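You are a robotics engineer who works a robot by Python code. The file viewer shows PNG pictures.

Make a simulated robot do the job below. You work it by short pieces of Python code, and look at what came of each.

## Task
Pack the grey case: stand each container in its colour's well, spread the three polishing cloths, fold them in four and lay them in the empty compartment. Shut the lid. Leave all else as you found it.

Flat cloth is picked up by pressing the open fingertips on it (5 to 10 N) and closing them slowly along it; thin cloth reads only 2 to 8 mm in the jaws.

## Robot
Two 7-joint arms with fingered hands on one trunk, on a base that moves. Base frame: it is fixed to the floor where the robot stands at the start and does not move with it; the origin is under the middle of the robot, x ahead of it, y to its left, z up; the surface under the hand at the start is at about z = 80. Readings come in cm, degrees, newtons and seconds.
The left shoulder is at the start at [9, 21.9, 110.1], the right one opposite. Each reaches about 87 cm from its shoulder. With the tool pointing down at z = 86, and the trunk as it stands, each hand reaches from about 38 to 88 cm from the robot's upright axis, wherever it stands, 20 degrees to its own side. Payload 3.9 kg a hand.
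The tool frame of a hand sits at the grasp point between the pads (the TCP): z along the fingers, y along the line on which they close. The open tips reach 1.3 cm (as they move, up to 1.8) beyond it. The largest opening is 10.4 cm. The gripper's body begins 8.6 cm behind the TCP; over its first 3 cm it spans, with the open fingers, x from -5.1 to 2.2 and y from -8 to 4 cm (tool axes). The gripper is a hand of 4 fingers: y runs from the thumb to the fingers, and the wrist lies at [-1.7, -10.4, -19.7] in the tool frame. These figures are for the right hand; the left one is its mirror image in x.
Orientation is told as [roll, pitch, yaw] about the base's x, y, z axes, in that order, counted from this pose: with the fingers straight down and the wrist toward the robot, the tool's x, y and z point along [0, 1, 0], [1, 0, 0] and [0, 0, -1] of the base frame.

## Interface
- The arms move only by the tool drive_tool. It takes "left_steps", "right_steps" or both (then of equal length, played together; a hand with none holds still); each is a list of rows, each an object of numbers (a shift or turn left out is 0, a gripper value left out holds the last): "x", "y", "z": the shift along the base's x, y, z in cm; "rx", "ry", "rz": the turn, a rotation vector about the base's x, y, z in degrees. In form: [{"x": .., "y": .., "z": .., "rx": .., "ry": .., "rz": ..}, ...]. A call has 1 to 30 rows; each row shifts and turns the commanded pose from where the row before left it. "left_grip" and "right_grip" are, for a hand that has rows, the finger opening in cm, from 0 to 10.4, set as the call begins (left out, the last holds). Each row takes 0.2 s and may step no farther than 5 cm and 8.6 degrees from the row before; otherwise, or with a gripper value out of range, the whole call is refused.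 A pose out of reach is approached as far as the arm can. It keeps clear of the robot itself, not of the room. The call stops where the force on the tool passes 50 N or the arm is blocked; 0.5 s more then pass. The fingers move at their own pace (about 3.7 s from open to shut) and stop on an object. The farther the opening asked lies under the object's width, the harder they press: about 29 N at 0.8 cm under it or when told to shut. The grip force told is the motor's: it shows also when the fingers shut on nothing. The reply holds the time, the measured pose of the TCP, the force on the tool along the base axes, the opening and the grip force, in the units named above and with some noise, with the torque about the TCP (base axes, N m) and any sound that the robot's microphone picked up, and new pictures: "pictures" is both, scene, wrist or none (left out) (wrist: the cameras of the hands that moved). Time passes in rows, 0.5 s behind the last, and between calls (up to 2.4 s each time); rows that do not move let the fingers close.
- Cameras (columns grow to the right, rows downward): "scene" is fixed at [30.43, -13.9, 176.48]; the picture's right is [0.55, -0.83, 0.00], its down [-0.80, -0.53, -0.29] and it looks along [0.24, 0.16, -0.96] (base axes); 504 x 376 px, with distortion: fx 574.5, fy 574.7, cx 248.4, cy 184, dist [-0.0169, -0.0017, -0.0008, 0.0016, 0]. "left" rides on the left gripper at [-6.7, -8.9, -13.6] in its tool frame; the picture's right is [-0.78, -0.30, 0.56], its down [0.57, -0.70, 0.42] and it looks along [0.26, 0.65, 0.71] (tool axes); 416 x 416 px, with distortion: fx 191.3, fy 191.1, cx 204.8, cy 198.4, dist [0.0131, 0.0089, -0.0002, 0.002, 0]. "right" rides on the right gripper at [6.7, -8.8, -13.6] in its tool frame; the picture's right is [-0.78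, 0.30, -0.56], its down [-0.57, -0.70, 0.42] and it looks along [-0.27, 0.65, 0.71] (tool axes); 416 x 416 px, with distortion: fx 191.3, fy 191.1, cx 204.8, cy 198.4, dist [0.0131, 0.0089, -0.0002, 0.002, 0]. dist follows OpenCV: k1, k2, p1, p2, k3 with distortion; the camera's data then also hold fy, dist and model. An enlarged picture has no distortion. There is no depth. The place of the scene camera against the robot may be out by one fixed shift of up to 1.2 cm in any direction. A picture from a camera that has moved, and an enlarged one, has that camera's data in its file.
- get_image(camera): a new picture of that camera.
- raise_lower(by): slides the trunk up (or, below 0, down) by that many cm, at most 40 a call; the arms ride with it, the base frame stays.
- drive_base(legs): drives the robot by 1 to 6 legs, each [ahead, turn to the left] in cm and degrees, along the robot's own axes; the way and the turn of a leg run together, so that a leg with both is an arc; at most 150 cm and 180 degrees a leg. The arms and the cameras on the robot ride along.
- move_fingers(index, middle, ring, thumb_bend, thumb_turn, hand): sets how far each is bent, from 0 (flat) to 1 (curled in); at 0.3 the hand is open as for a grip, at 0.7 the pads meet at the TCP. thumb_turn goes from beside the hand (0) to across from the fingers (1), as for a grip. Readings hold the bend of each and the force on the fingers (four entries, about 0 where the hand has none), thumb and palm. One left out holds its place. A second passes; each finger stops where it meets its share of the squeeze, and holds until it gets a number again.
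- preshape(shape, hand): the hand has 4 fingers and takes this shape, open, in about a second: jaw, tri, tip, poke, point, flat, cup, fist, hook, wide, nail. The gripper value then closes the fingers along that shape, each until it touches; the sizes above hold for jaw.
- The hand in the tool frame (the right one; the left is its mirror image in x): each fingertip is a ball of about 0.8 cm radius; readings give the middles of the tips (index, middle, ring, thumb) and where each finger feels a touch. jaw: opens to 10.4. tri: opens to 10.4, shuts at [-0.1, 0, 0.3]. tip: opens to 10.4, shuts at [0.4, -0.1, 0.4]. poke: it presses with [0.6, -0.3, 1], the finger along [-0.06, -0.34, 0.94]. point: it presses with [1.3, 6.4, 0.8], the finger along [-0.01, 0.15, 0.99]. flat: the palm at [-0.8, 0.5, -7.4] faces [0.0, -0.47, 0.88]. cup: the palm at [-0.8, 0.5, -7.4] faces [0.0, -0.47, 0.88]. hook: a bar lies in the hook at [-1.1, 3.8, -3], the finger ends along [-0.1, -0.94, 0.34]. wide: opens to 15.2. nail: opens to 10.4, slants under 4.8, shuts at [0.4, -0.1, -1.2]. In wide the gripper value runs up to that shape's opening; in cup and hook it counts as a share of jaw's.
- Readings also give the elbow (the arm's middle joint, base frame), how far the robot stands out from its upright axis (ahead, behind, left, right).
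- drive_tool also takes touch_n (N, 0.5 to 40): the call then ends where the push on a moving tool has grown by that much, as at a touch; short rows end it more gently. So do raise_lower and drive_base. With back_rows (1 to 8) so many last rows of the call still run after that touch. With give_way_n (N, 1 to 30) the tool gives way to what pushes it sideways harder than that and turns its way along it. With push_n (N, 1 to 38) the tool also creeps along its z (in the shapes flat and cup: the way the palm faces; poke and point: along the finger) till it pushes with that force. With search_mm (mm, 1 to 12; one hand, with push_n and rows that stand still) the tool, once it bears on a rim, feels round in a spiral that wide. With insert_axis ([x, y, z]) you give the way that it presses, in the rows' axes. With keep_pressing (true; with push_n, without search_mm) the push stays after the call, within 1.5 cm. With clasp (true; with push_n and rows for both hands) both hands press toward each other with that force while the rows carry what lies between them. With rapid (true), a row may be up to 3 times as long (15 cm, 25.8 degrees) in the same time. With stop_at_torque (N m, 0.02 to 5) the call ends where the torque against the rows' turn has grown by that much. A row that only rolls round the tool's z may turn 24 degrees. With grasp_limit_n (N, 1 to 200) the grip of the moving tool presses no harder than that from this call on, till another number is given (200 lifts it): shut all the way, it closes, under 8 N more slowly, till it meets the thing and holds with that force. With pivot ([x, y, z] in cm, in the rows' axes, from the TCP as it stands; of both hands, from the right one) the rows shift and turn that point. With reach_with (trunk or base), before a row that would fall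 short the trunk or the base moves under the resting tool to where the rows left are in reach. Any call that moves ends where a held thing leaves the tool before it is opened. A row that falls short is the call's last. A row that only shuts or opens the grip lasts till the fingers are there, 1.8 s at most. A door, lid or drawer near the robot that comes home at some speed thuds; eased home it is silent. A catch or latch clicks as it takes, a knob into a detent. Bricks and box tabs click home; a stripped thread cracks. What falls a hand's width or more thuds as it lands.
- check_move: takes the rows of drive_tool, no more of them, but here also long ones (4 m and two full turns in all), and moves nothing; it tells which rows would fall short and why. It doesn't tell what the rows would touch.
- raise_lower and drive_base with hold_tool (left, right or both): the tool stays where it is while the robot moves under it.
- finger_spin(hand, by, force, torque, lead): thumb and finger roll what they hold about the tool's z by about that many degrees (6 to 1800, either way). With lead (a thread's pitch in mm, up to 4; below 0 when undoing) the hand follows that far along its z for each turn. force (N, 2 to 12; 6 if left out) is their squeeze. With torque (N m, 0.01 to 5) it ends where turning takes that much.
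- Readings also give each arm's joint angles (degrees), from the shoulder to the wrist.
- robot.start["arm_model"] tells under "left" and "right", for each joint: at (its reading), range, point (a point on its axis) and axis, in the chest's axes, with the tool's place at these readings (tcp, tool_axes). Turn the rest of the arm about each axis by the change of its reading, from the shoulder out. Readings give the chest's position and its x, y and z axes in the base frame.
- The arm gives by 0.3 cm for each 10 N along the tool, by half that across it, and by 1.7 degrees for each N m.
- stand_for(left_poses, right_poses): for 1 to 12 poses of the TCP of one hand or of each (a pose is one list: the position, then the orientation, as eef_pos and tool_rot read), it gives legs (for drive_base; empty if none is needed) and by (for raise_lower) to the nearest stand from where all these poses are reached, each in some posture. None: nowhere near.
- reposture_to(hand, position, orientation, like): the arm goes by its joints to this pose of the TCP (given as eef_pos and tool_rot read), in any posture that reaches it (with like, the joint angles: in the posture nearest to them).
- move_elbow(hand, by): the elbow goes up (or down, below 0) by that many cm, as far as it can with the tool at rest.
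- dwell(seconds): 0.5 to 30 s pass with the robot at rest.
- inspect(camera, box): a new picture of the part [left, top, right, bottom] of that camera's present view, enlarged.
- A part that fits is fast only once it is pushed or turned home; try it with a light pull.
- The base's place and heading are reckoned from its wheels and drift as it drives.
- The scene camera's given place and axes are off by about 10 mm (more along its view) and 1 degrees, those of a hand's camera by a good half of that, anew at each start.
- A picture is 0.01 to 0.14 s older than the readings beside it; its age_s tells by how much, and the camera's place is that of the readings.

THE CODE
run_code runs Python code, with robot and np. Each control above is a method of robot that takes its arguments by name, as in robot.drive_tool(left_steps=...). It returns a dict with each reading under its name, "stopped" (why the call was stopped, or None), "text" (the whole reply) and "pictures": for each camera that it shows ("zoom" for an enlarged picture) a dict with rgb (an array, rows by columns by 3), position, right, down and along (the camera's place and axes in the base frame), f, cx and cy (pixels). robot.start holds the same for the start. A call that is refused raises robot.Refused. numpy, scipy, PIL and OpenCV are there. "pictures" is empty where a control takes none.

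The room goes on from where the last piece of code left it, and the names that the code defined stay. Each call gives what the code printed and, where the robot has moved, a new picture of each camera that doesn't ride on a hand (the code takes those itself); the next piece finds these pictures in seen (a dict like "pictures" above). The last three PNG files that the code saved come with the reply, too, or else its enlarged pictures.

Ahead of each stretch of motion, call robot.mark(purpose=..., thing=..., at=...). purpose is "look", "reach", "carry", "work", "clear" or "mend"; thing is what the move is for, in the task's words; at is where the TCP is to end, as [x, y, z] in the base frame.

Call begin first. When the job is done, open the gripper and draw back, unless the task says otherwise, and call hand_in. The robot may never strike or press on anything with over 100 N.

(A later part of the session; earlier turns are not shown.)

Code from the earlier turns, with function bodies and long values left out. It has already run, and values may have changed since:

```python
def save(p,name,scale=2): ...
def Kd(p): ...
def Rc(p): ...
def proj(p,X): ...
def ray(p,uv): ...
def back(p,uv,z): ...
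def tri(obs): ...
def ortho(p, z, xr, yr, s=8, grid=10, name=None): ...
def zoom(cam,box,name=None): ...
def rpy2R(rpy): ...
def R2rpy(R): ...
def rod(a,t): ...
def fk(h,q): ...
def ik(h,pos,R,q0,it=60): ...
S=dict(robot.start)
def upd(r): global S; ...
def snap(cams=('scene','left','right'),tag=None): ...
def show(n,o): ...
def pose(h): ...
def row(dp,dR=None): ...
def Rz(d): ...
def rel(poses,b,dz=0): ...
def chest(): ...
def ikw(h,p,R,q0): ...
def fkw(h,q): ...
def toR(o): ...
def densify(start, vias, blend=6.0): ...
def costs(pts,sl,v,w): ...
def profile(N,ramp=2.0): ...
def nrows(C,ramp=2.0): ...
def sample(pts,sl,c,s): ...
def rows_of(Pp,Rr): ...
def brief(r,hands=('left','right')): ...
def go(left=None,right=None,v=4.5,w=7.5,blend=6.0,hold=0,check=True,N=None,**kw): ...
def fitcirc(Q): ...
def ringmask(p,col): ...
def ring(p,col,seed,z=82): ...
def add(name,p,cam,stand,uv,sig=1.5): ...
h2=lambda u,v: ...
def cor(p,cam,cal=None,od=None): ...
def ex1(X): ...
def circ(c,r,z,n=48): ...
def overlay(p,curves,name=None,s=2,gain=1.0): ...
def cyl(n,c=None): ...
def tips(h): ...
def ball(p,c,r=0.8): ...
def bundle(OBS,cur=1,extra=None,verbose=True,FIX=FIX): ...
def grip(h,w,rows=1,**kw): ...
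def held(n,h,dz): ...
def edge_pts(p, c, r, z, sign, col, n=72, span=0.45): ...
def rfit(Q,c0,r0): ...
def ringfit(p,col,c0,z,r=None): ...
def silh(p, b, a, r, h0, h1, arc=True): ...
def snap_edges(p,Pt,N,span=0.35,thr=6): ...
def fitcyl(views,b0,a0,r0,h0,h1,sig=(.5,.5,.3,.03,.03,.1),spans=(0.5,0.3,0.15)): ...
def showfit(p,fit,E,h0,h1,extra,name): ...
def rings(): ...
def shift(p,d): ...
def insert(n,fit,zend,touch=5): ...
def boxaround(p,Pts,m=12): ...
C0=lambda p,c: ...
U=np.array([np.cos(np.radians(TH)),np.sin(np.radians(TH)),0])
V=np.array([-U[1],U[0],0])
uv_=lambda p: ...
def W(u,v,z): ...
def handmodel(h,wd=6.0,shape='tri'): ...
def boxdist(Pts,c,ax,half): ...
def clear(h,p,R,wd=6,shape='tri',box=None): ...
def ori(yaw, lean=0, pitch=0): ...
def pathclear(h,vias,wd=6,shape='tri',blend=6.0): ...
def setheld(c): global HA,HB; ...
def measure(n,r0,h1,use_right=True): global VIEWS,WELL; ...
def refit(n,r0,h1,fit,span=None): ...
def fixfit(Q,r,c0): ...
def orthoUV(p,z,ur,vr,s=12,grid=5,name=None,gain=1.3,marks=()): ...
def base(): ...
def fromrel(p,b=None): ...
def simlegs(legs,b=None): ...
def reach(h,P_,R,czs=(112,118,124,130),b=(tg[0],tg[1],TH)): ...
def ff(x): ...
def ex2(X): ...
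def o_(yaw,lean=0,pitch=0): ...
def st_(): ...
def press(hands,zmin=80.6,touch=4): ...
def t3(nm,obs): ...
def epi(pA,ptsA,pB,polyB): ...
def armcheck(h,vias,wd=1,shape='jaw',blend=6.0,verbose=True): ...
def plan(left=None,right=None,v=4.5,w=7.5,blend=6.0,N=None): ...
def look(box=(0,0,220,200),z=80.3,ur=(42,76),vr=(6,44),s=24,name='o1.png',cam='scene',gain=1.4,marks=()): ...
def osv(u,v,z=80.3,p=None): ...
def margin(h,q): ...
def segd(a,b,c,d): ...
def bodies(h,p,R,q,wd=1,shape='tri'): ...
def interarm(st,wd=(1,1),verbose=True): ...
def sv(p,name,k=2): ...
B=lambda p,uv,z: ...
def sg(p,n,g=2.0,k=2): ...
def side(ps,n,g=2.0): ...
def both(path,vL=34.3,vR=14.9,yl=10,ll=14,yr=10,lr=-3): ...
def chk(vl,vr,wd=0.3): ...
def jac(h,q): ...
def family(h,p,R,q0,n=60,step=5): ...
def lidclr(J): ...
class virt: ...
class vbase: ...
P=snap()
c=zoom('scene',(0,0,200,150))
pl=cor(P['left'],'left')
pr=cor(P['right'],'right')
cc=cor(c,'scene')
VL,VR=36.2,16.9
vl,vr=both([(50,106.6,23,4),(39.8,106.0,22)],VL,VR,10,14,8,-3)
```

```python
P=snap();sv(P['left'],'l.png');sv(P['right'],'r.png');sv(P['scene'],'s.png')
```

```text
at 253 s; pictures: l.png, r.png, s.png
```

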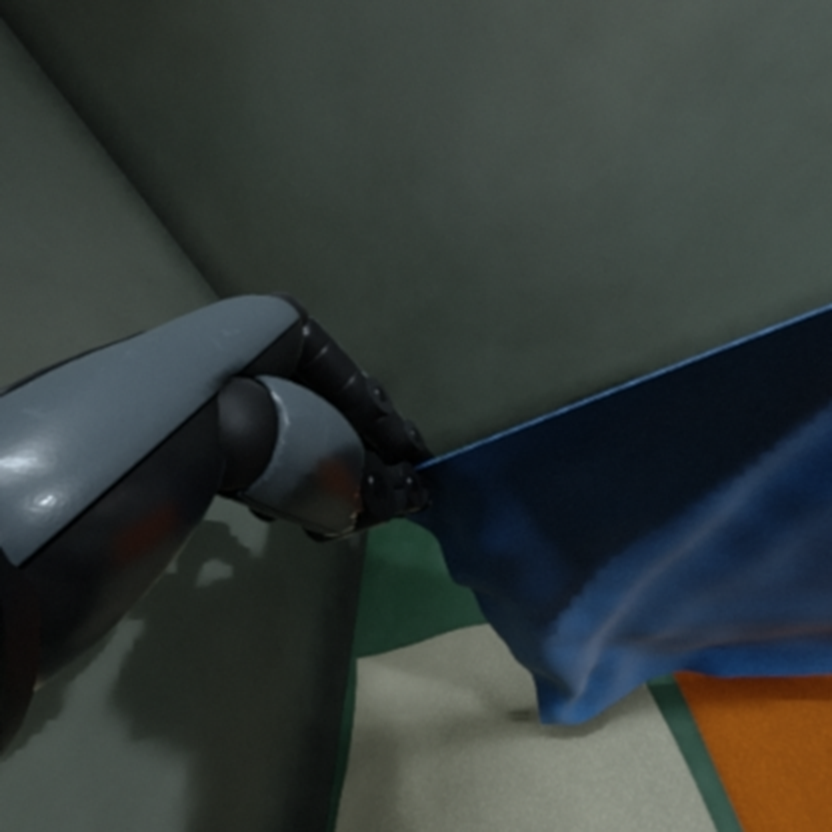

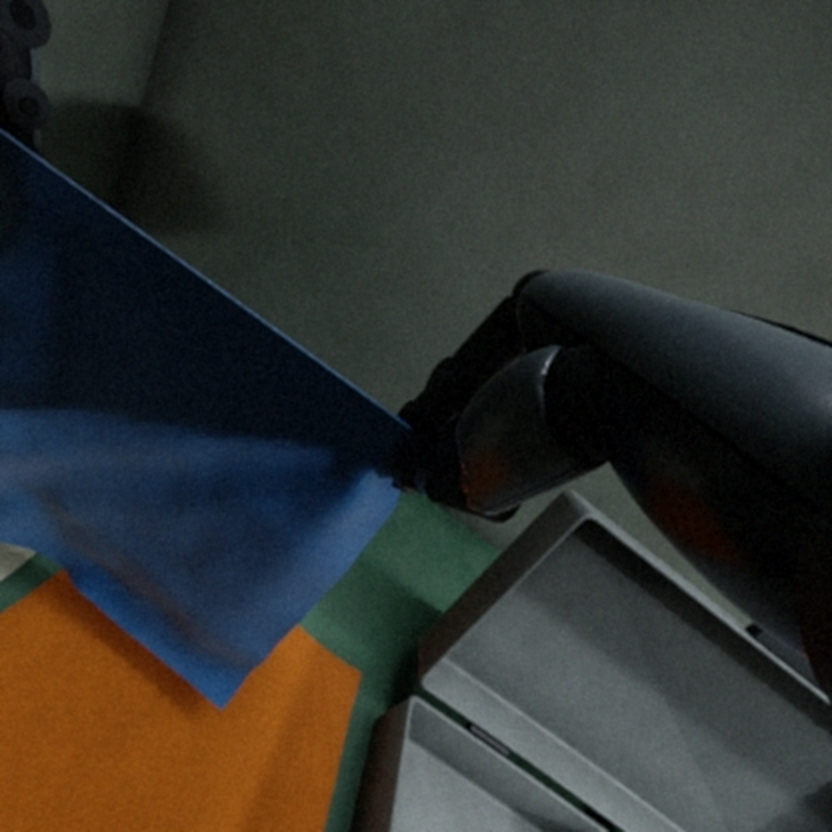

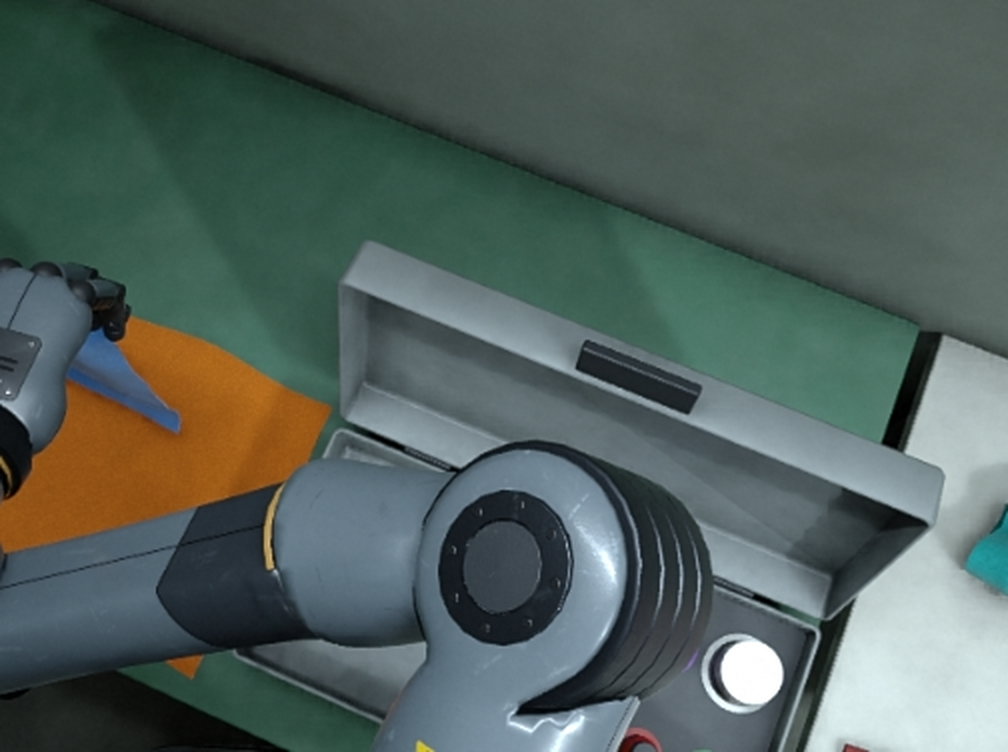

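```python
robot.mark(purpose='work',thing='blue polishing cloth',at=W(60.2,26.5,82.7).tolist())
vl,vr=both([(40.3,102.2,20,2),(50.8,94.2,19,5),(60.2,82.7,20)],VL+.1,VR-.1,10,14,8,-3)
chk(vl,vr)
r=go(vl,vr,v=3.0);st_()
p=look(box=(0,0,240,260),ur=(32,70),vr=(4,44),s=22)
P=snap(('left','right'));sv(P['left'],'l.png');sv(P['right'],'r.png')
```

```text
left {'side_elbow': (2.0, [40.0, 36.0, 106.0]), 'table': (1.5, [60.0, 36.0, 83.0])} ikerr 0.03 q [48, 22, -52, 47, 38, -15, 34] elbow [ 10.  36. 107.]
right {'lid_hand': (4.6, [60.0, 17.0, 83.0]), 'lid_arm': (3.1, [60.0, 17.0, 83.0]), 'table': (1.5, [60.0, 17.0, 83.0])} ikerr 0.03 q [77, 30, -118, 72, 15, -50, 131] elbow [ 34. -14. 119.]
rows 9 interarm 4.2
every row is in reach
t 256.1 stopped: None
  left [52.9, 46.22, 82.68] [-13.9, -19.6, 19.7] F [0.1, -3.5, 0.1] w 0.0 g 29.3 ff [0.1, 0.0, 0.1, 0.1, 0.0, 0.0] q [50, 21, -53, 44, 42, -14, 31]
  right [56.18, 27.19, 82.65] [2.7, -19.8, 18.4] F [-0.7, 2.5, 0.2] w 0.0 g 28.9 ff [0.1, 0.0, 0.1, 0.1, 0.0, 0.1] q [77, 30, -118, 71, 16, -49, 131]
  > left joints allow a turn about the tool's z of: [0.0, -60.0]
  > right joints allow a turn about the tool's z of: [70.0, -100.0]
  > stops so far: 2
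L [60.25 36.12 82.68] elbow [ 10.16  35.65 107.5 ] | R [60.11 16.81 82.65] elbow [ 33.49 -13.84 118.6 ] chest 123.6
at 256 s; pictures: scene, o1.png, l.png, r.png
```

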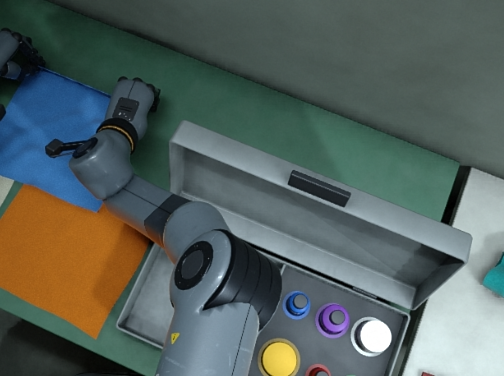

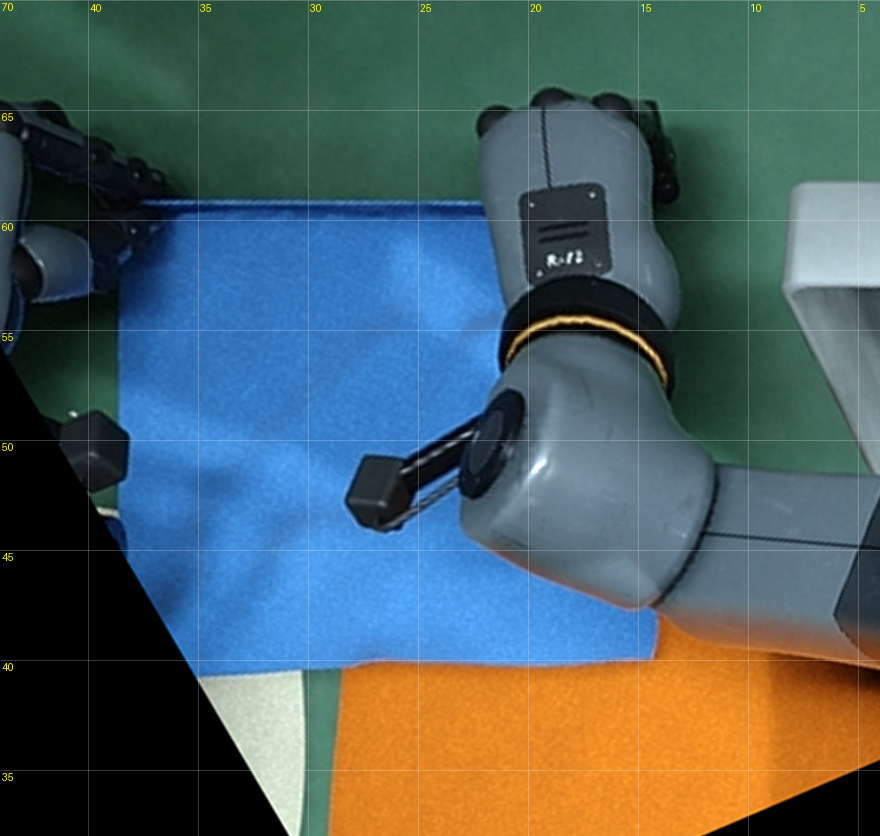

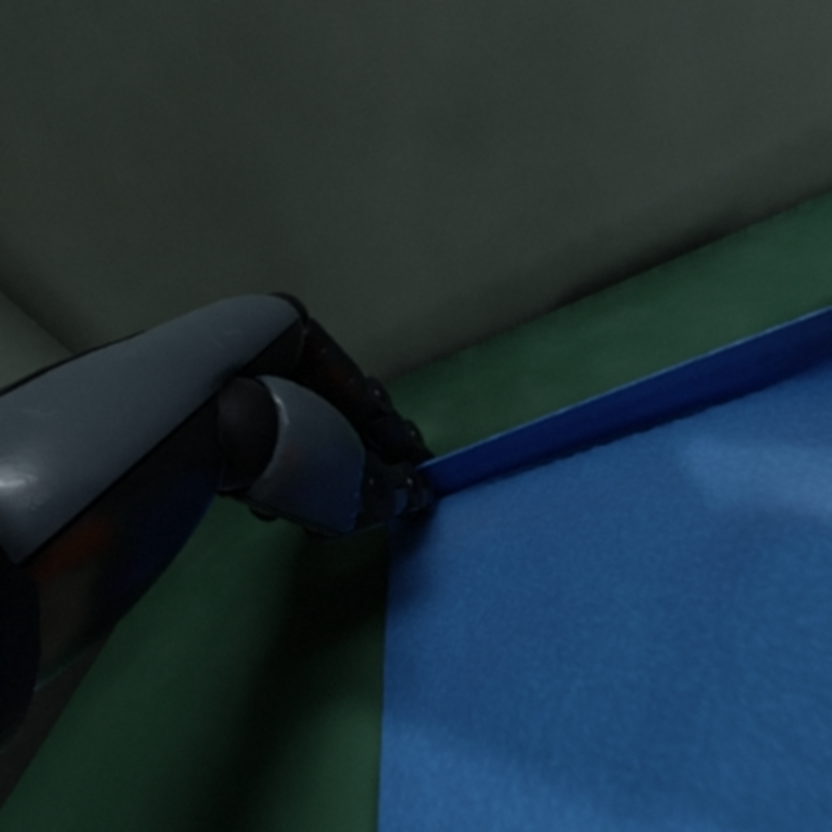

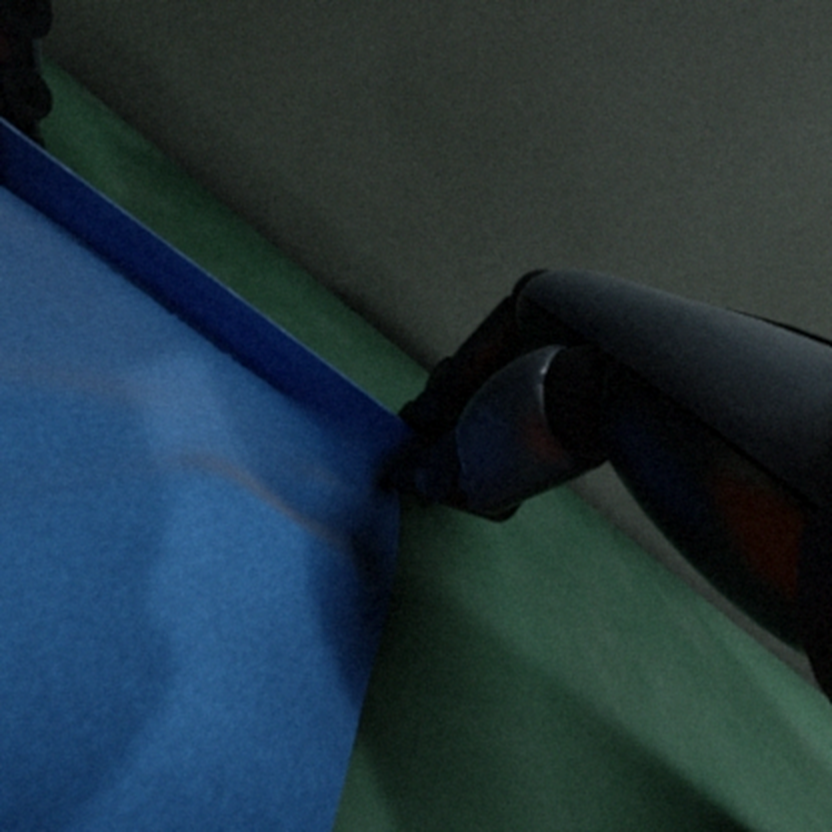

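```python
robot.mark(purpose='clear',thing='blue polishing cloth',at=W(61.6,26.5,83.6).tolist())
vl,vr=both([(61.7,83.6,20)],VL,VR,10,14,8,-3)
chk(vl,vr,wd=5)
r=go(vl,vr,N=6,hold=2,left_grip=5,right_grip=5);st_()
p=look(box=(0,0,240,260),ur=(32,70),vr=(4,44),s=22)
P=snap(('left','right'));sv(P['left'],'l.png');sv(P['right'],'r.png')
```

```text
left {'table': (0.4, [60.0, 36.0, 83.0])} ikerr 0.02 q [54, 19, -55, 39, 47, -13, 29] elbow [ 12.  35. 109.]
right {'lid_hand': (4.4, [62.0, 17.0, 84.0]), 'lid_arm': (2.3, [62.0, 17.0, 84.0]), 'back': (7.5, [62.0, 17.0, 84.0]), 'table': (0.4, [60.0, 17.0, 83.0])} ikerr 0.0 q [77, 30, -118, 68, 17, -47, 130] elbow [ 33. -14. 119.]
rows 2 interarm 4.3
every row is in reach
t 257.9 stopped: None
  left [54.24, 46.75, 83.62] [-13.8, -20.1, 20.7] F [-0.3, 0.1, -0.5] w 4.94 g 0.0 ff [0.1, 0.0, 0.0, 0.0, 0.0, 0.1] q [53, 19, -54, 39, 44, -14, 30]
  right [57.87, 27.51, 83.65] [3.4, -20.2, 18.2] F [0.1, -0.3, 0.1] w 4.98 g 0.0 ff [0.0, 0.0, 0.1, 0.0, 0.0, 0.1] q [77, 30, -118, 69, 16, -47, 130]
  > left joints allow a turn about the tool's z of: [0.0, -50.0]
  > right joints allow a turn about the tool's z of: [60.0, -100.0]
  > stops so far: 2
L [61.66 36.41 83.62] elbow [ 11.52  34.6  108.48] | R [61.83 16.83 83.65] elbow [ 33.48 -13.86 118.68] chest 123.6
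at 258 s; pictures: scene, o1.png, l.png, r.png
```

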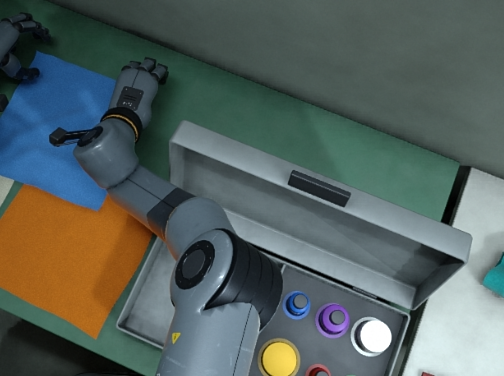

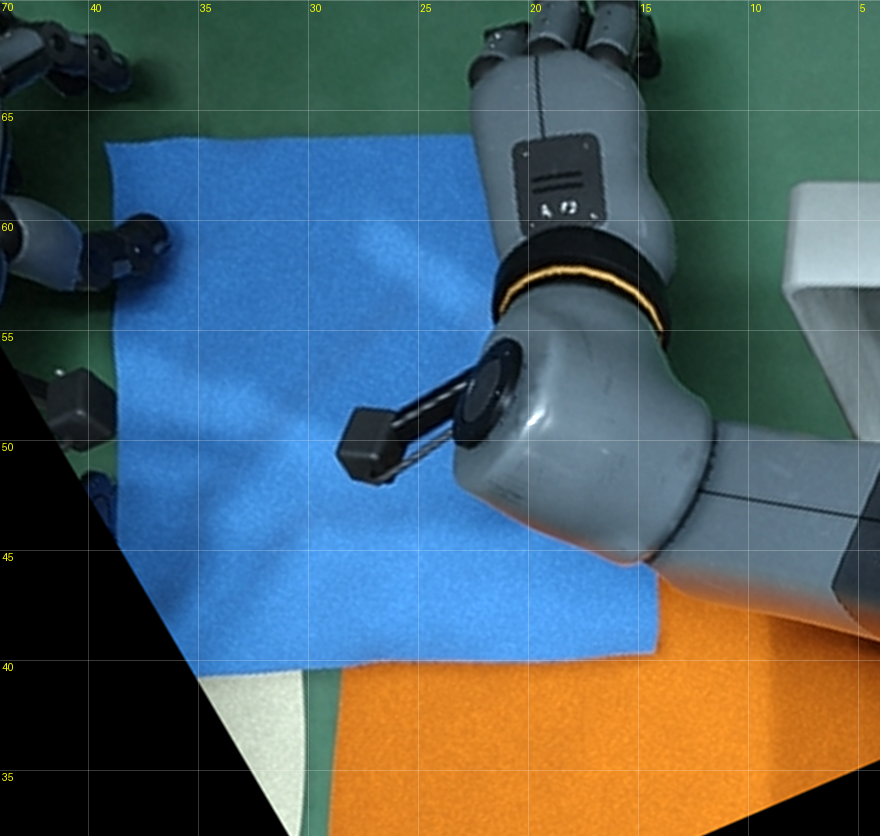

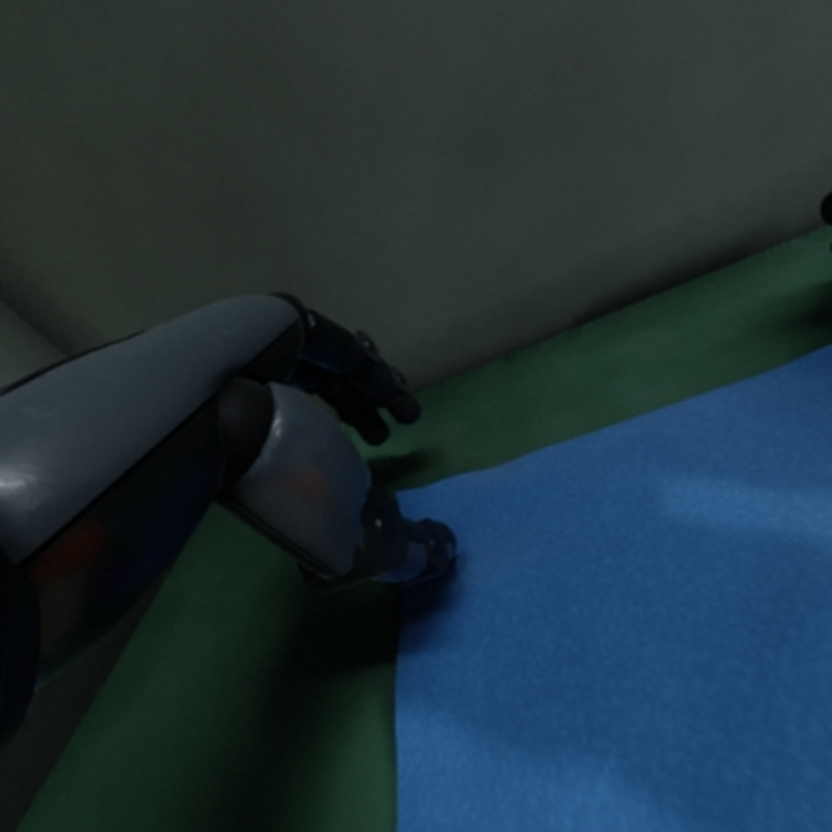

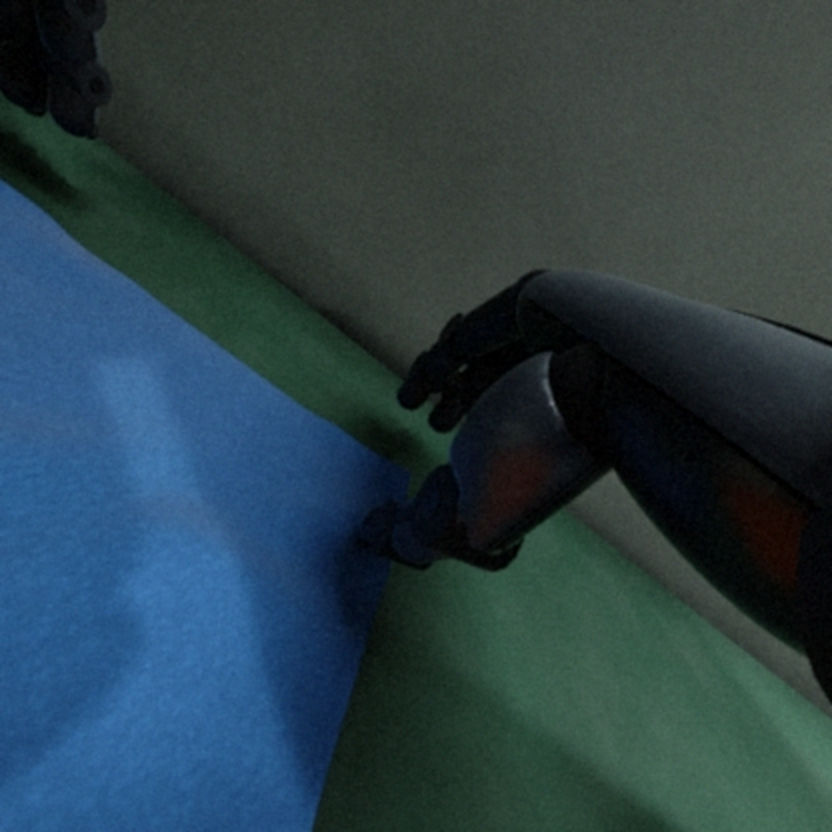

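```python
st_();print(S['time'] if 'time' in S else '',S['left_shape'],S['right_shape'],S['left_width'],S['right_width'])
P=snap();pl=cor(P['left'],'left');pr=cor(P['right'],'right')
p=cor(zoom('scene',(0,30,200,230)),'scene')
A=orthoUV(p,80.3,(36,68),(10,42),s=20,grid=2,gain=1.3)
Bq=orthoUV(pr,80.3,(36,68),(10,42),s=20,grid=2,gain=2.0)
Cq=orthoUV(pl,80.3,(36,68),(10,42),s=20,grid=2,gain=1.8)
A.save('o1.png');Bq.save('o2.png');Cq.save('o3.png')
```

```text
L [61.66 36.41 83.62] elbow [ 11.52  34.6  108.48] | R [61.83 16.83 83.65] elbow [ 33.48 -13.86 118.68] chest 123.6
257.9 tri jaw 4.94 4.98
at 258 s; pictures: o1.png, o2.png, o3.png
```

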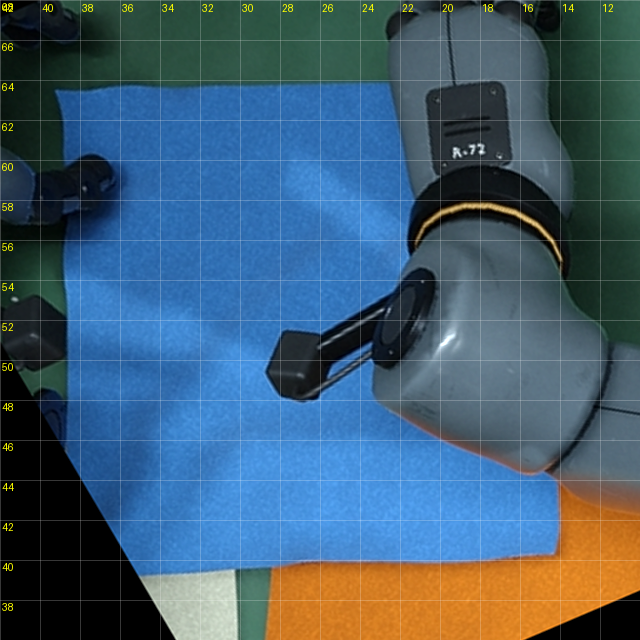

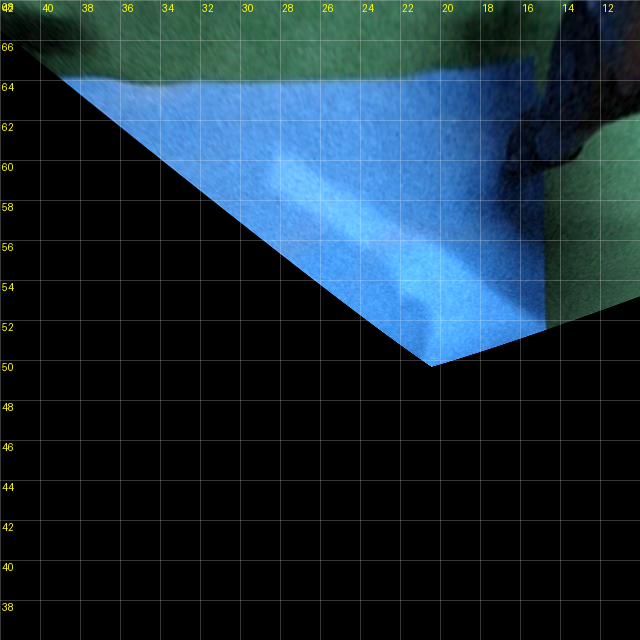

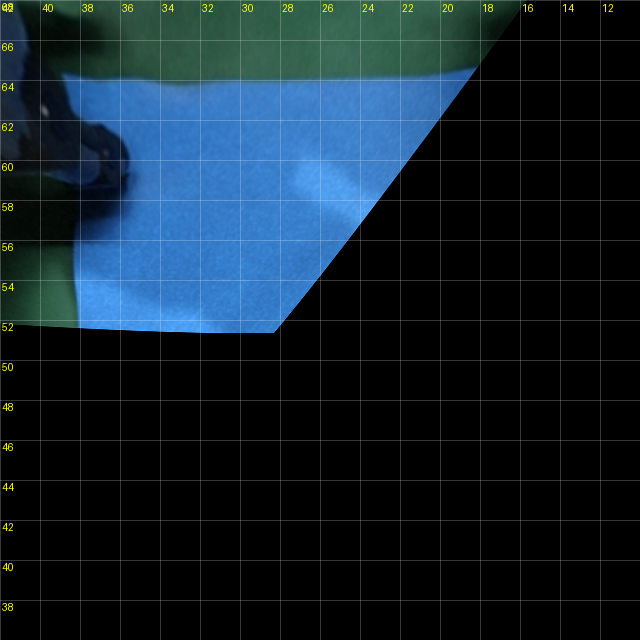

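```python
def level(h,R):
    T=np.array(S[h+'_fingertips'])@R.T;return np.c_[T@U,T@V,T[:,2]].round(2).tolist()
for h,R in (('left',o_(1,9,2)),('right',o_(1,-4,1))): print(h,S[h+'_fingertips'],'\n   ',level(h,R))
vl=[(W(56,36.4,84.3),o_(4,11,8),3),(W(51.7,36.3,82.1),o_(1,9,2))];vr=[(W(56.3,16.8,84.3),o_(3,-4,8),3),(W(52.1,16.9,82.1),o_(1,-4,1))]
chk(vl,vr,wd=5)
vl2=vl+[(W(52,36.4,92),o_(1,9,5)),(W(60,36.4,93.5),o_(5,11,15)),(W(50.5,36.4,82.9),o_(5,12,32))];vr2=vr+[(W(52.3,16.8,92),o_(1,-4,5)),(W(60,16.8,93.5),o_(5,-4,15)),(W(50.5,16.8,82.9),o_(5,-4,32))]
chk(vl2,vr2,wd=1)
```

```text
left [[-1.08, 3.21, 0.37], [1.06, 3.28, 0.44], [2.95, -0.75, -5.41], [-0.05, -3.41, 0.3]] 
    [[3.23, -1.07, -0.08], [3.28, 1.04, -0.49], [-0.99, 3.74, 4.85], [-3.4, -0.16, -0.41]]
right [[1.02, 3.28, 0.41], [-1.13, 3.34, 0.38], [-3.15, 3.29, 0.12], [-0.07, -3.39, 0.28]] 
    [[3.27, 1.1, -0.28], [3.37, -1.04, -0.4], [3.35, -3.08, -0.28], [-3.38, -0.11, -0.34]]
left {'table': (0.9, [52.0, 36.0, 82.0])} ikerr 0.03 q [48, 36, -58, 68, 55, -37, 25] elbow [  6.  42. 109.]
right {'lid_hand': (4.1, [62.0, 17.0, 84.0]), 'lid_arm': (2.1, [62.0, 17.0, 84.0]), 'back': (7.3, [62.0, 17.0, 84.0]), 'table': (0.8, [52.0, 17.0, 82.0])} ikerr 0.03 q [81, 33, -114, 85, 39, -54, 122] elbow [ 34. -14. 121.]
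rows 5 interarm 3.6
every row is in reach
left {'side_elbow': (7.2, [53.0, 36.0, 90.0]), 'table': (1.3, [51.0, 36.0, 83.0])} ikerr 0.03 q [22, 29, -38, 75, 11, -9, 38] elbow [ -3.  39. 101.]
right {'lid_hand': (4.1, [62.0, 17.0, 84.0]), 'lid_arm': (2.1, [62.0, 17.0, 84.0]), 'case': (7.5, [51.0, 17.0, 83.0]), 'table': (1.3, [51.0, 17.0, 83.0])} ikerr 0.03 q [75, 29, -121, 87, 4, -77, 144] elbow [ 33. -14. 117.]
rows 11 interarm 3.7
every row is in reach
at 258 s; pictures: scene
```

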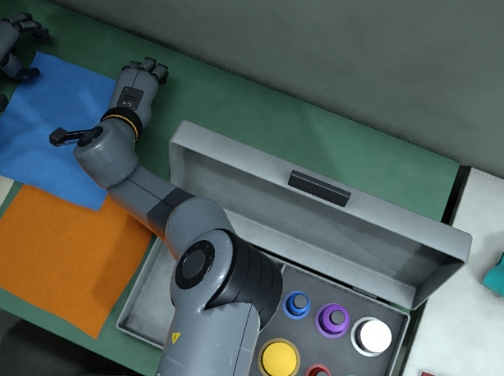

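```python
robot.mark(purpose='reach',thing='blue polishing cloth',at=W(51.9,26.6,82.1).tolist())
vl=[(W(55.5,36.4,84.2),o_(3,11,8),3),(W(51.7,36.3,82.1),o_(1,9,2.5))];vr=[(W(55.8,16.9,84.2),o_(3,-4,8),3),(W(52.1,17.0,82.1),o_(1,-4,1.3))]
r=go(vl,vr,v=3.0,w=5);st_()
def tipmarks(): return [t for h in('left','right') for t in tips(h) if t[2]<84]
p=look(box=(0,30,220,240),ur=(36,68),vr=(10,42),s=22,marks=tipmarks())
P=snap(('left','right'));pl=cor(P['left'],'left');pr=cor(P['right'],'right')
orthoUV(pr,80.3,(36,68),(10,42),s=20,grid=2,gain=2.0,name='o2.png',marks=tipmarks());orthoUV(pl,80.3,(36,68),(10,42),s=20,grid=2,gain=1.8,name='o3.png',marks=tipmarks())
```

```text
t 259.5 stopped: None
  left [44.46, 44.9, 82.1] [-9.2, -2.7, 11.1] F [-0.2, 0.1, -0.3] w 4.94 g 0.0 ff [0.0, 0.0, 0.0, 0.0, 0.1, 0.0] q [48, 37, -60, 69, 55, -36, 26]
  right [48.22, 25.93, 82.1] [3.8, -1.3, 10.9] F [0.5, -0.4, 0.0] w 4.98 g 0.0 ff [0.1, 0.1, 0.0, 0.0, 0.1, 0.1] q [80, 33, -113, 85, 39, -55, 122]
  > left joints allow a turn about the tool's z of: [10.0, -60.0]
  > right joints allow a turn about the tool's z of: [70.0, -120.0]
  > stops so far: 2
L [51.71 36.32 82.1 ] elbow [  6.29  42.37 109.72] | R [52.05 16.98 82.1 ] elbow [ 34.   -14.36 120.99] chest 123.6
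at 259 s; pictures: scene, o1.png, o2.png, o3.png
```

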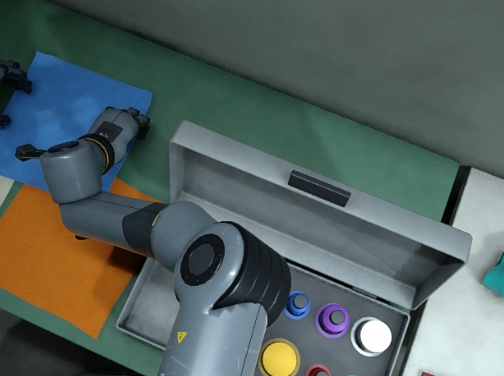

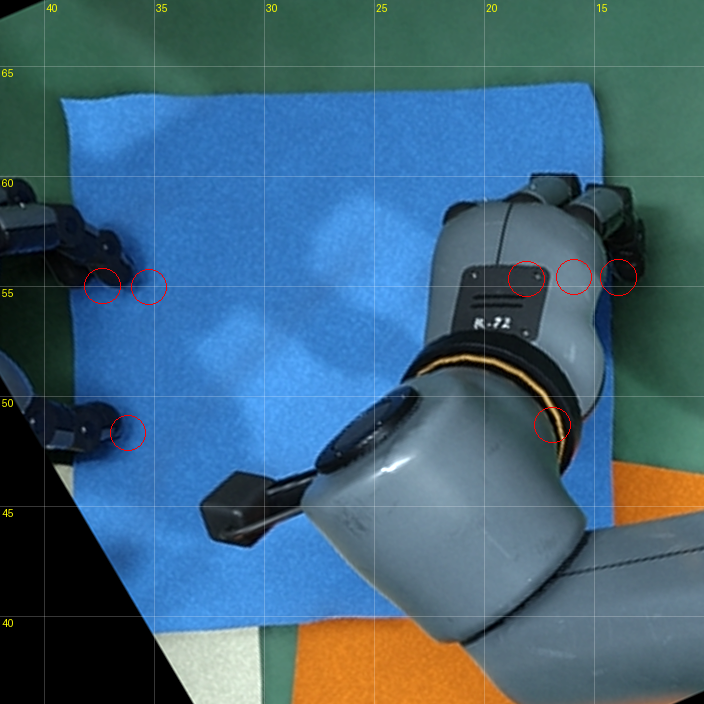

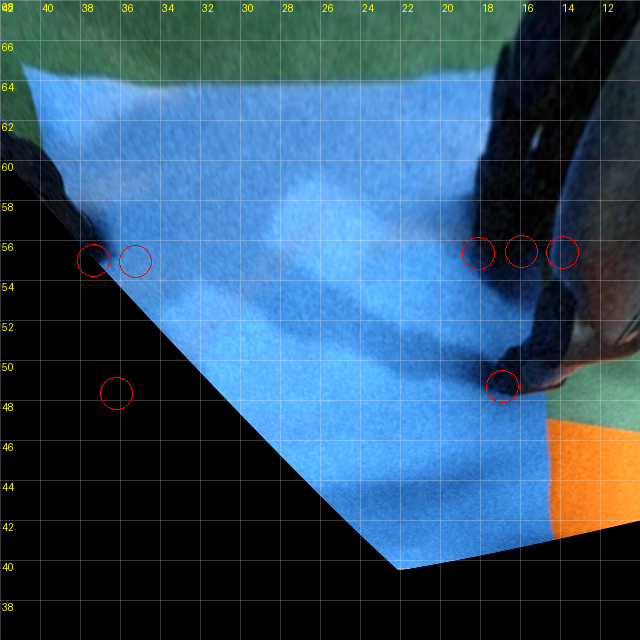

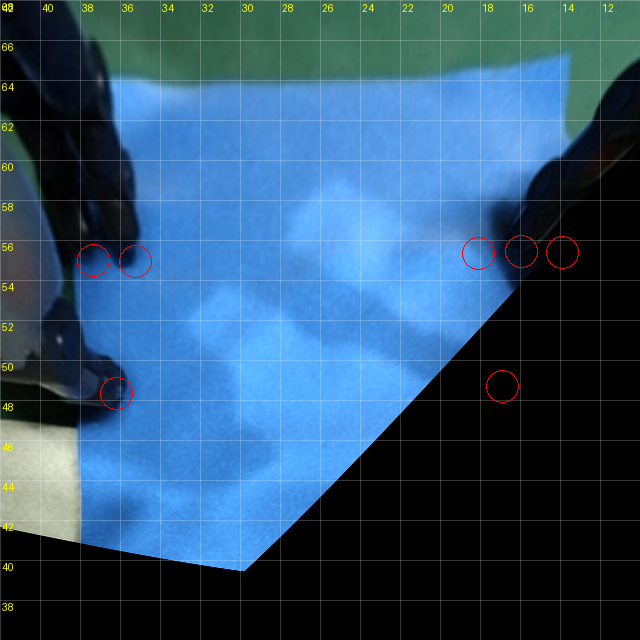

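```python
robot.mark(purpose='work',thing='blue polishing cloth',at=W(51.9,26.6,81.4).tolist())
def rowsv(d,n): return [dict(zip('xyz',map(float,np.array(d)/n)))]*n
Z0={'x':0.0}
r=upd(robot.drive_tool(left_steps=rowsv(-0.25*V+[0,0,-0.3],1)+[Z0]*5,right_steps=rowsv(0.05*V+[0,0,-0.3],1)+[Z0]*5,push_n=6));brief(r);st_()
print(S['left_fingertips'],S['right_fingertips'])
```

```text
t 260.9 stopped: None
  left [44.49, 44.57, 81.54] [-9.1, -2.6, 11.0] F [-0.6, 0.4, 6.2] w 4.94 g 0.1 ff [0.0, 0.0, 0.1, 0.1, 0.0, 0.1] q [48, 36, -60, 67, 55, -35, 25]
  right [48.2, 26.04, 81.89] [3.9, -1.1, 10.8] F [0.9, -0.2, 4.9] w 5.02 g 0.0 ff [0.1, 0.1, 0.0, 0.1, 0.1, 0.1] q [80, 32, -113, 84, 40, -55, 122]
  > left joints allow a turn about the tool's z of: [10.0, -50.0]
  > right joints allow a turn about the tool's z of: [70.0, -120.0]
  > stops so far: 2
L [51.68 35.99 81.54] elbow [  6.54  41.89 109.4 ] | R [52.05 17.09 81.89] elbow [ 33.93 -14.13 120.62] chest 123.6
[[-1.08, 3.21, 0.37], [1.06, 3.28, 0.44], [2.95, -0.75, -5.41], [-0.05, -3.41, 0.3]] [[1.02, 3.28, 0.41], [-1.13, 3.34, 0.38], [-3.15, 3.29, 0.12], [0.04, -3.33, 0.29]]
at 261 s; pictures: scene
```

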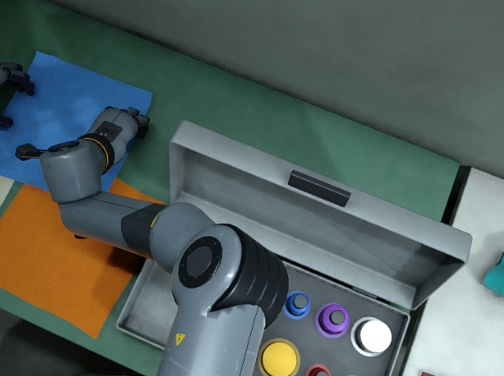

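```python
print(r['text'])
def cop(h,r=None):
    r=r or S;F=np.array(r.get(h+'_mean force',r[h+'_ft_force']));ks=[k for k in r if k.startswith(h) and 'torque' in k];T=np.array(r[ks[0]])
    c=np.array([-T[1],T[0],0])/F[2]*100;return ks,F,T,uv_(c)
print(cop('left',r),cop('right',r))
a=zoom('right',(130,170,290,330));b=zoom('left',(130,170,290,330));side([b,a],'z1.png',2.2)
```

```text
time: 260.9
left_eef_pos: [44.49, 44.57, 81.54]
left_tool_rot: [-9.1, -2.6, 11.0]
left_ft_force: [-0.6, 0.4, 6.2]
left_mean force: [-0.6, 0.62, 4.99]
left_wrist_torque: [-0.02, 0.19, -0.02]
left_width: 4.94
left_finger_force: 0.1
left_shape: tri
left_bend: [0.51, 0.51, 0.95, 0.51, 1.0]
left_finger forces: [0.0, 0.0, 0.1, 0.1, 0.0, 0.1]
left_fingertips: [[-1.08, 3.21, 0.37], [1.06, 3.28, 0.44], [2.95, -0.75, -5.41], [-0.05, -3.41, 0.3]]
left_joint angles: [48.3, 35.8, -60.2, 67.3, 55.2, -35.2, 25.4]
left_elbow: [-0.98, 42.39, 109.4]
right_eef_pos: [48.2, 26.04, 81.89]
right_tool_rot: [3.9, -1.1, 10.8]
right_ft_force: [0.9, -0.2, 4.9]
right_mean force: [0.49, -0.3, 7.21]
right_wrist_torque: [0.0, 0.15, 0.01]
right_width: 5.02
right_finger_force: 0.0
right_shape: jaw
right_bend: [0.5, 0.51, 0.5, 0.51, 1.0]
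right_finger forces: [0.1, 0.1, 0.0, 0.1, 0.1, 0.1]
right_fingertips: [[1.02, 3.28, 0.41], [-1.13, 3.34, 0.38], [-3.15, 3.29, 0.12], [0.04, -3.33, 0.29]]
right_joint angles: [79.6, 32.2, -112.7, 83.9, 39.6, -54.6, 121.7]
right_elbow: [35.9, -7.9, 120.62]
left joints allow a turn about the tool's z of: [10.0, -50.0]
right joints allow a turn about the tool's z of: [70.0, -120.0]
trunk travel left (down, up): [-68.8, 25.2]
robot x, y, heading: [-10.3, -1.88, 30.5]
stands out: [78.0, 24.0, 41.0, 36.0]
chest position: [-10.45, -2.32, 123.58]
chest axes: [[0.8627, 0.5057, 0.0013], [-0.5057, 0.8627, 0.0001], [-0.0011, -0.0007, 1.0]]
stops so far: 2
(['left_wrist_torque'], array([-0.6 ,  0.62,  4.99]), array([-0.02,  0.19, -0.02]), array([-3.82,  0.28,  0.  ])) (['right_wrist_torque'], array([ 0.49, -0.3 ,  7.21]), array([0.  , 0.15, 0.01]), array([-2.05,  0.37,  0.  ]))
at 261 s; pictures: z1.png
```

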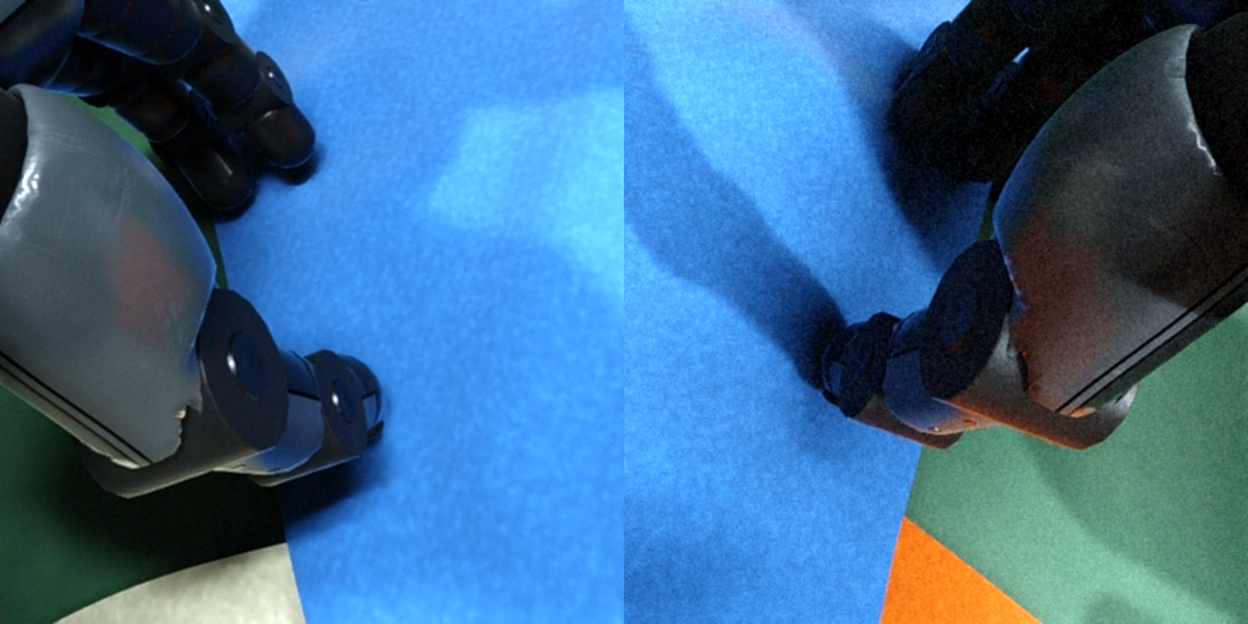

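```python
def tilt(deg,axis=V,n=1): return [dict(zip(('rx','ry','rz'),map(float,np.array(axis)*deg/n)))]*n
def cp(h):
    F=np.array(S[h+'_ft_force']);T=np.array(S[h+'_wrist_torque']);c=np.array([-T[1],T[0],0])/max(F[2],1)*100;return 'Fz',F[2],'cop',uv_(c)[:2].round(1).tolist()
r=upd(robot.drive_tool(left_steps=tilt(2.2)+[Z0]*3,right_steps=tilt(2.2)+[Z0]*3,push_n=6));brief(r);st_();print(cp('left'),cp('right'))
print(S['left_fingertips'],S['right_fingertips'])
```

```text
t 262.2 stopped: None
  left [44.61, 44.54, 81.49] [-9.1, -1.1, 11.1] F [-0.6, 0.9, 5.0] w 4.98 g 0.1 ff [0.0, 0.0, 0.0, 0.0, 0.0, 0.0] q [49, 35, -60, 66, 57, -37, 24]
  right [48.33, 26.05, 81.96] [3.9, 0.4, 11.0] F [0.6, -0.7, 6.2] w 5.02 g 0.1 ff [0.0, 0.1, 0.2, 0.1, 0.0, 0.0] q [80, 32, -112, 83, 42, -54, 120]
  > left joints allow a turn about the tool's z of: [30.0, -50.0]
  > right joints allow a turn about the tool's z of: [70.0, -110.0]
  > stops so far: 2
L [51.79 35.94 81.49] elbow [  7.09  41.6  109.71] | R [52.18 17.08 81.96] elbow [ 33.91 -14.24 120.7 ] chest 123.6
('Fz', np.float64(5.0), 'cop', [4.8, 1.6]) ('Fz', np.float64(6.2), 'cop', [3.7, -0.3])
[[-1.08, 3.21, 0.37], [1.08, 3.31, 0.39], [2.95, -0.75, -5.41], [-0.05, -3.41, 0.3]] [[1.02, 3.28, 0.41], [-1.16, 3.18, 0.39], [-3.15, 3.29, 0.12], [-0.04, -3.33, 0.33]]
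at 262 s; pictures: scene
```

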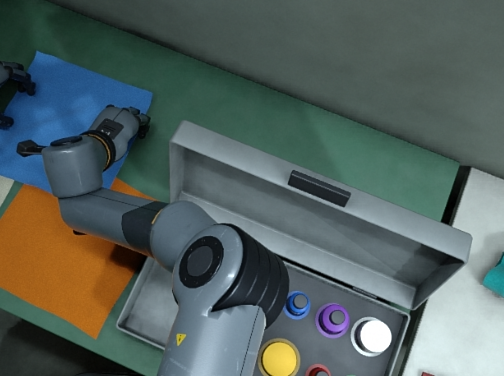

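```python
r=upd(robot.drive_tool(left_steps=tilt(-1.0)+[Z0]*3,right_steps=tilt(-1.0)+[Z0]*3,push_n=8.5));brief(r);st_();print(cp('left'),cp('right'))
print(S['left_fingertips'],S['right_fingertips'])
```

```text
t 263.2 stopped: None
  left [44.59, 44.54, 81.52] [-8.8, -1.9, 11.1] F [-0.9, 1.3, 8.8] w 4.9 g 0.1 ff [0.1, 0.0, 0.0, 0.0, 0.0, 0.1] q [49, 35, -60, 66, 56, -36, 25]
  right [48.3, 26.03, 81.9] [3.7, -0.8, 10.9] F [0.5, 0.2, 8.3] w 5.02 g 0.0 ff [0.1, 0.0, 0.0, 0.1, 0.0, 0.0] q [79, 32, -112, 83, 40, -54, 121]
  > left joints allow a turn about the tool's z of: [10.0, -50.0]
  > right joints allow a turn about the tool's z of: [70.0, -110.0]
  > stops so far: 2
L [51.77 35.94 81.52] elbow [  6.87  41.64 109.49] | R [52.15 17.07 81.9 ] elbow [ 33.94 -14.13 120.49] chest 123.6
('Fz', np.float64(8.8), 'cop', [2.6, 0.9]) ('Fz', np.float64(8.3), 'cop', [2.3, -0.9])
[[-1.08, 3.21, 0.37], [1.1, 3.22, 0.42], [2.95, -0.75, -5.41], [-0.05, -3.41, 0.3]] [[1.02, 3.28, 0.41], [-1.16, 3.18, 0.39], [-3.15, 3.29, 0.12], [-0.04, -3.33, 0.33]]
at 263 s; pictures: scene
```

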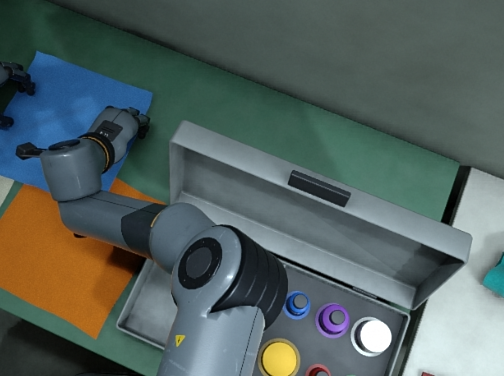

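```python
r=upd(robot.drive_tool(left_steps=[Z0]*11,right_steps=[Z0]*11,left_grip=0,right_grip=0,push_n=8));brief(r);st_();print(cp('left'),cp('right'))
print(S['left_fingertips'],S['right_fingertips'])
p=look(box=(0,30,220,240),ur=(36,68),vr=(10,42),s=22)
P=snap(('left','right'));sg(P['left'],'l.png',1.5);sg(P['right'],'r.png',1.7)
```

```text
t 268.0 stopped: None
  left [44.65, 44.44, 81.51] [-9.1, -1.6, 11.0] F [1.0, 0.7, 8.3] w 0.0 g 29.4 ff [0.0, 0.0, 0.1, 0.0, 0.1, 0.0] q [49, 35, -60, 66, 56, -36, 25]
  right [48.26, 26.06, 81.89] [3.8, -0.3, 10.9] F [-0.2, -1.0, 7.7] w 0.0 g 29.2 ff [0.0, 0.0, 0.1, 0.1, 0.0, 0.0] q [79, 32, -112, 83, 41, -54, 120]
  > left joints allow a turn about the tool's z of: [10.0, -50.0]
  > right joints allow a turn about the tool's z of: [70.0, -110.0]
  > stops so far: 2
L [51.81 35.83 81.51] elbow [  6.99  41.62 109.49] | R [52.11 17.1  81.89] elbow [ 33.9  -14.24 120.51] chest 123.6
('Fz', np.float64(8.3), 'cop', [1.0, -0.6]) ('Fz', np.float64(7.7), 'cop', [0.4, 0.7])
[[-0.76, 0.35, 0.43], [1.04, 0.17, 0.37], [3.05, -0.38, -6.44], [0.02, -1.17, 0.39]] [[0.69, 0.32, 0.47], [-1.07, 0.46, 0.39], [-2.87, 0.13, -0.01], [-0.09, -1.05, 0.32]]
at 268 s; pictures: scene, o1.png, l.png, r.png
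```

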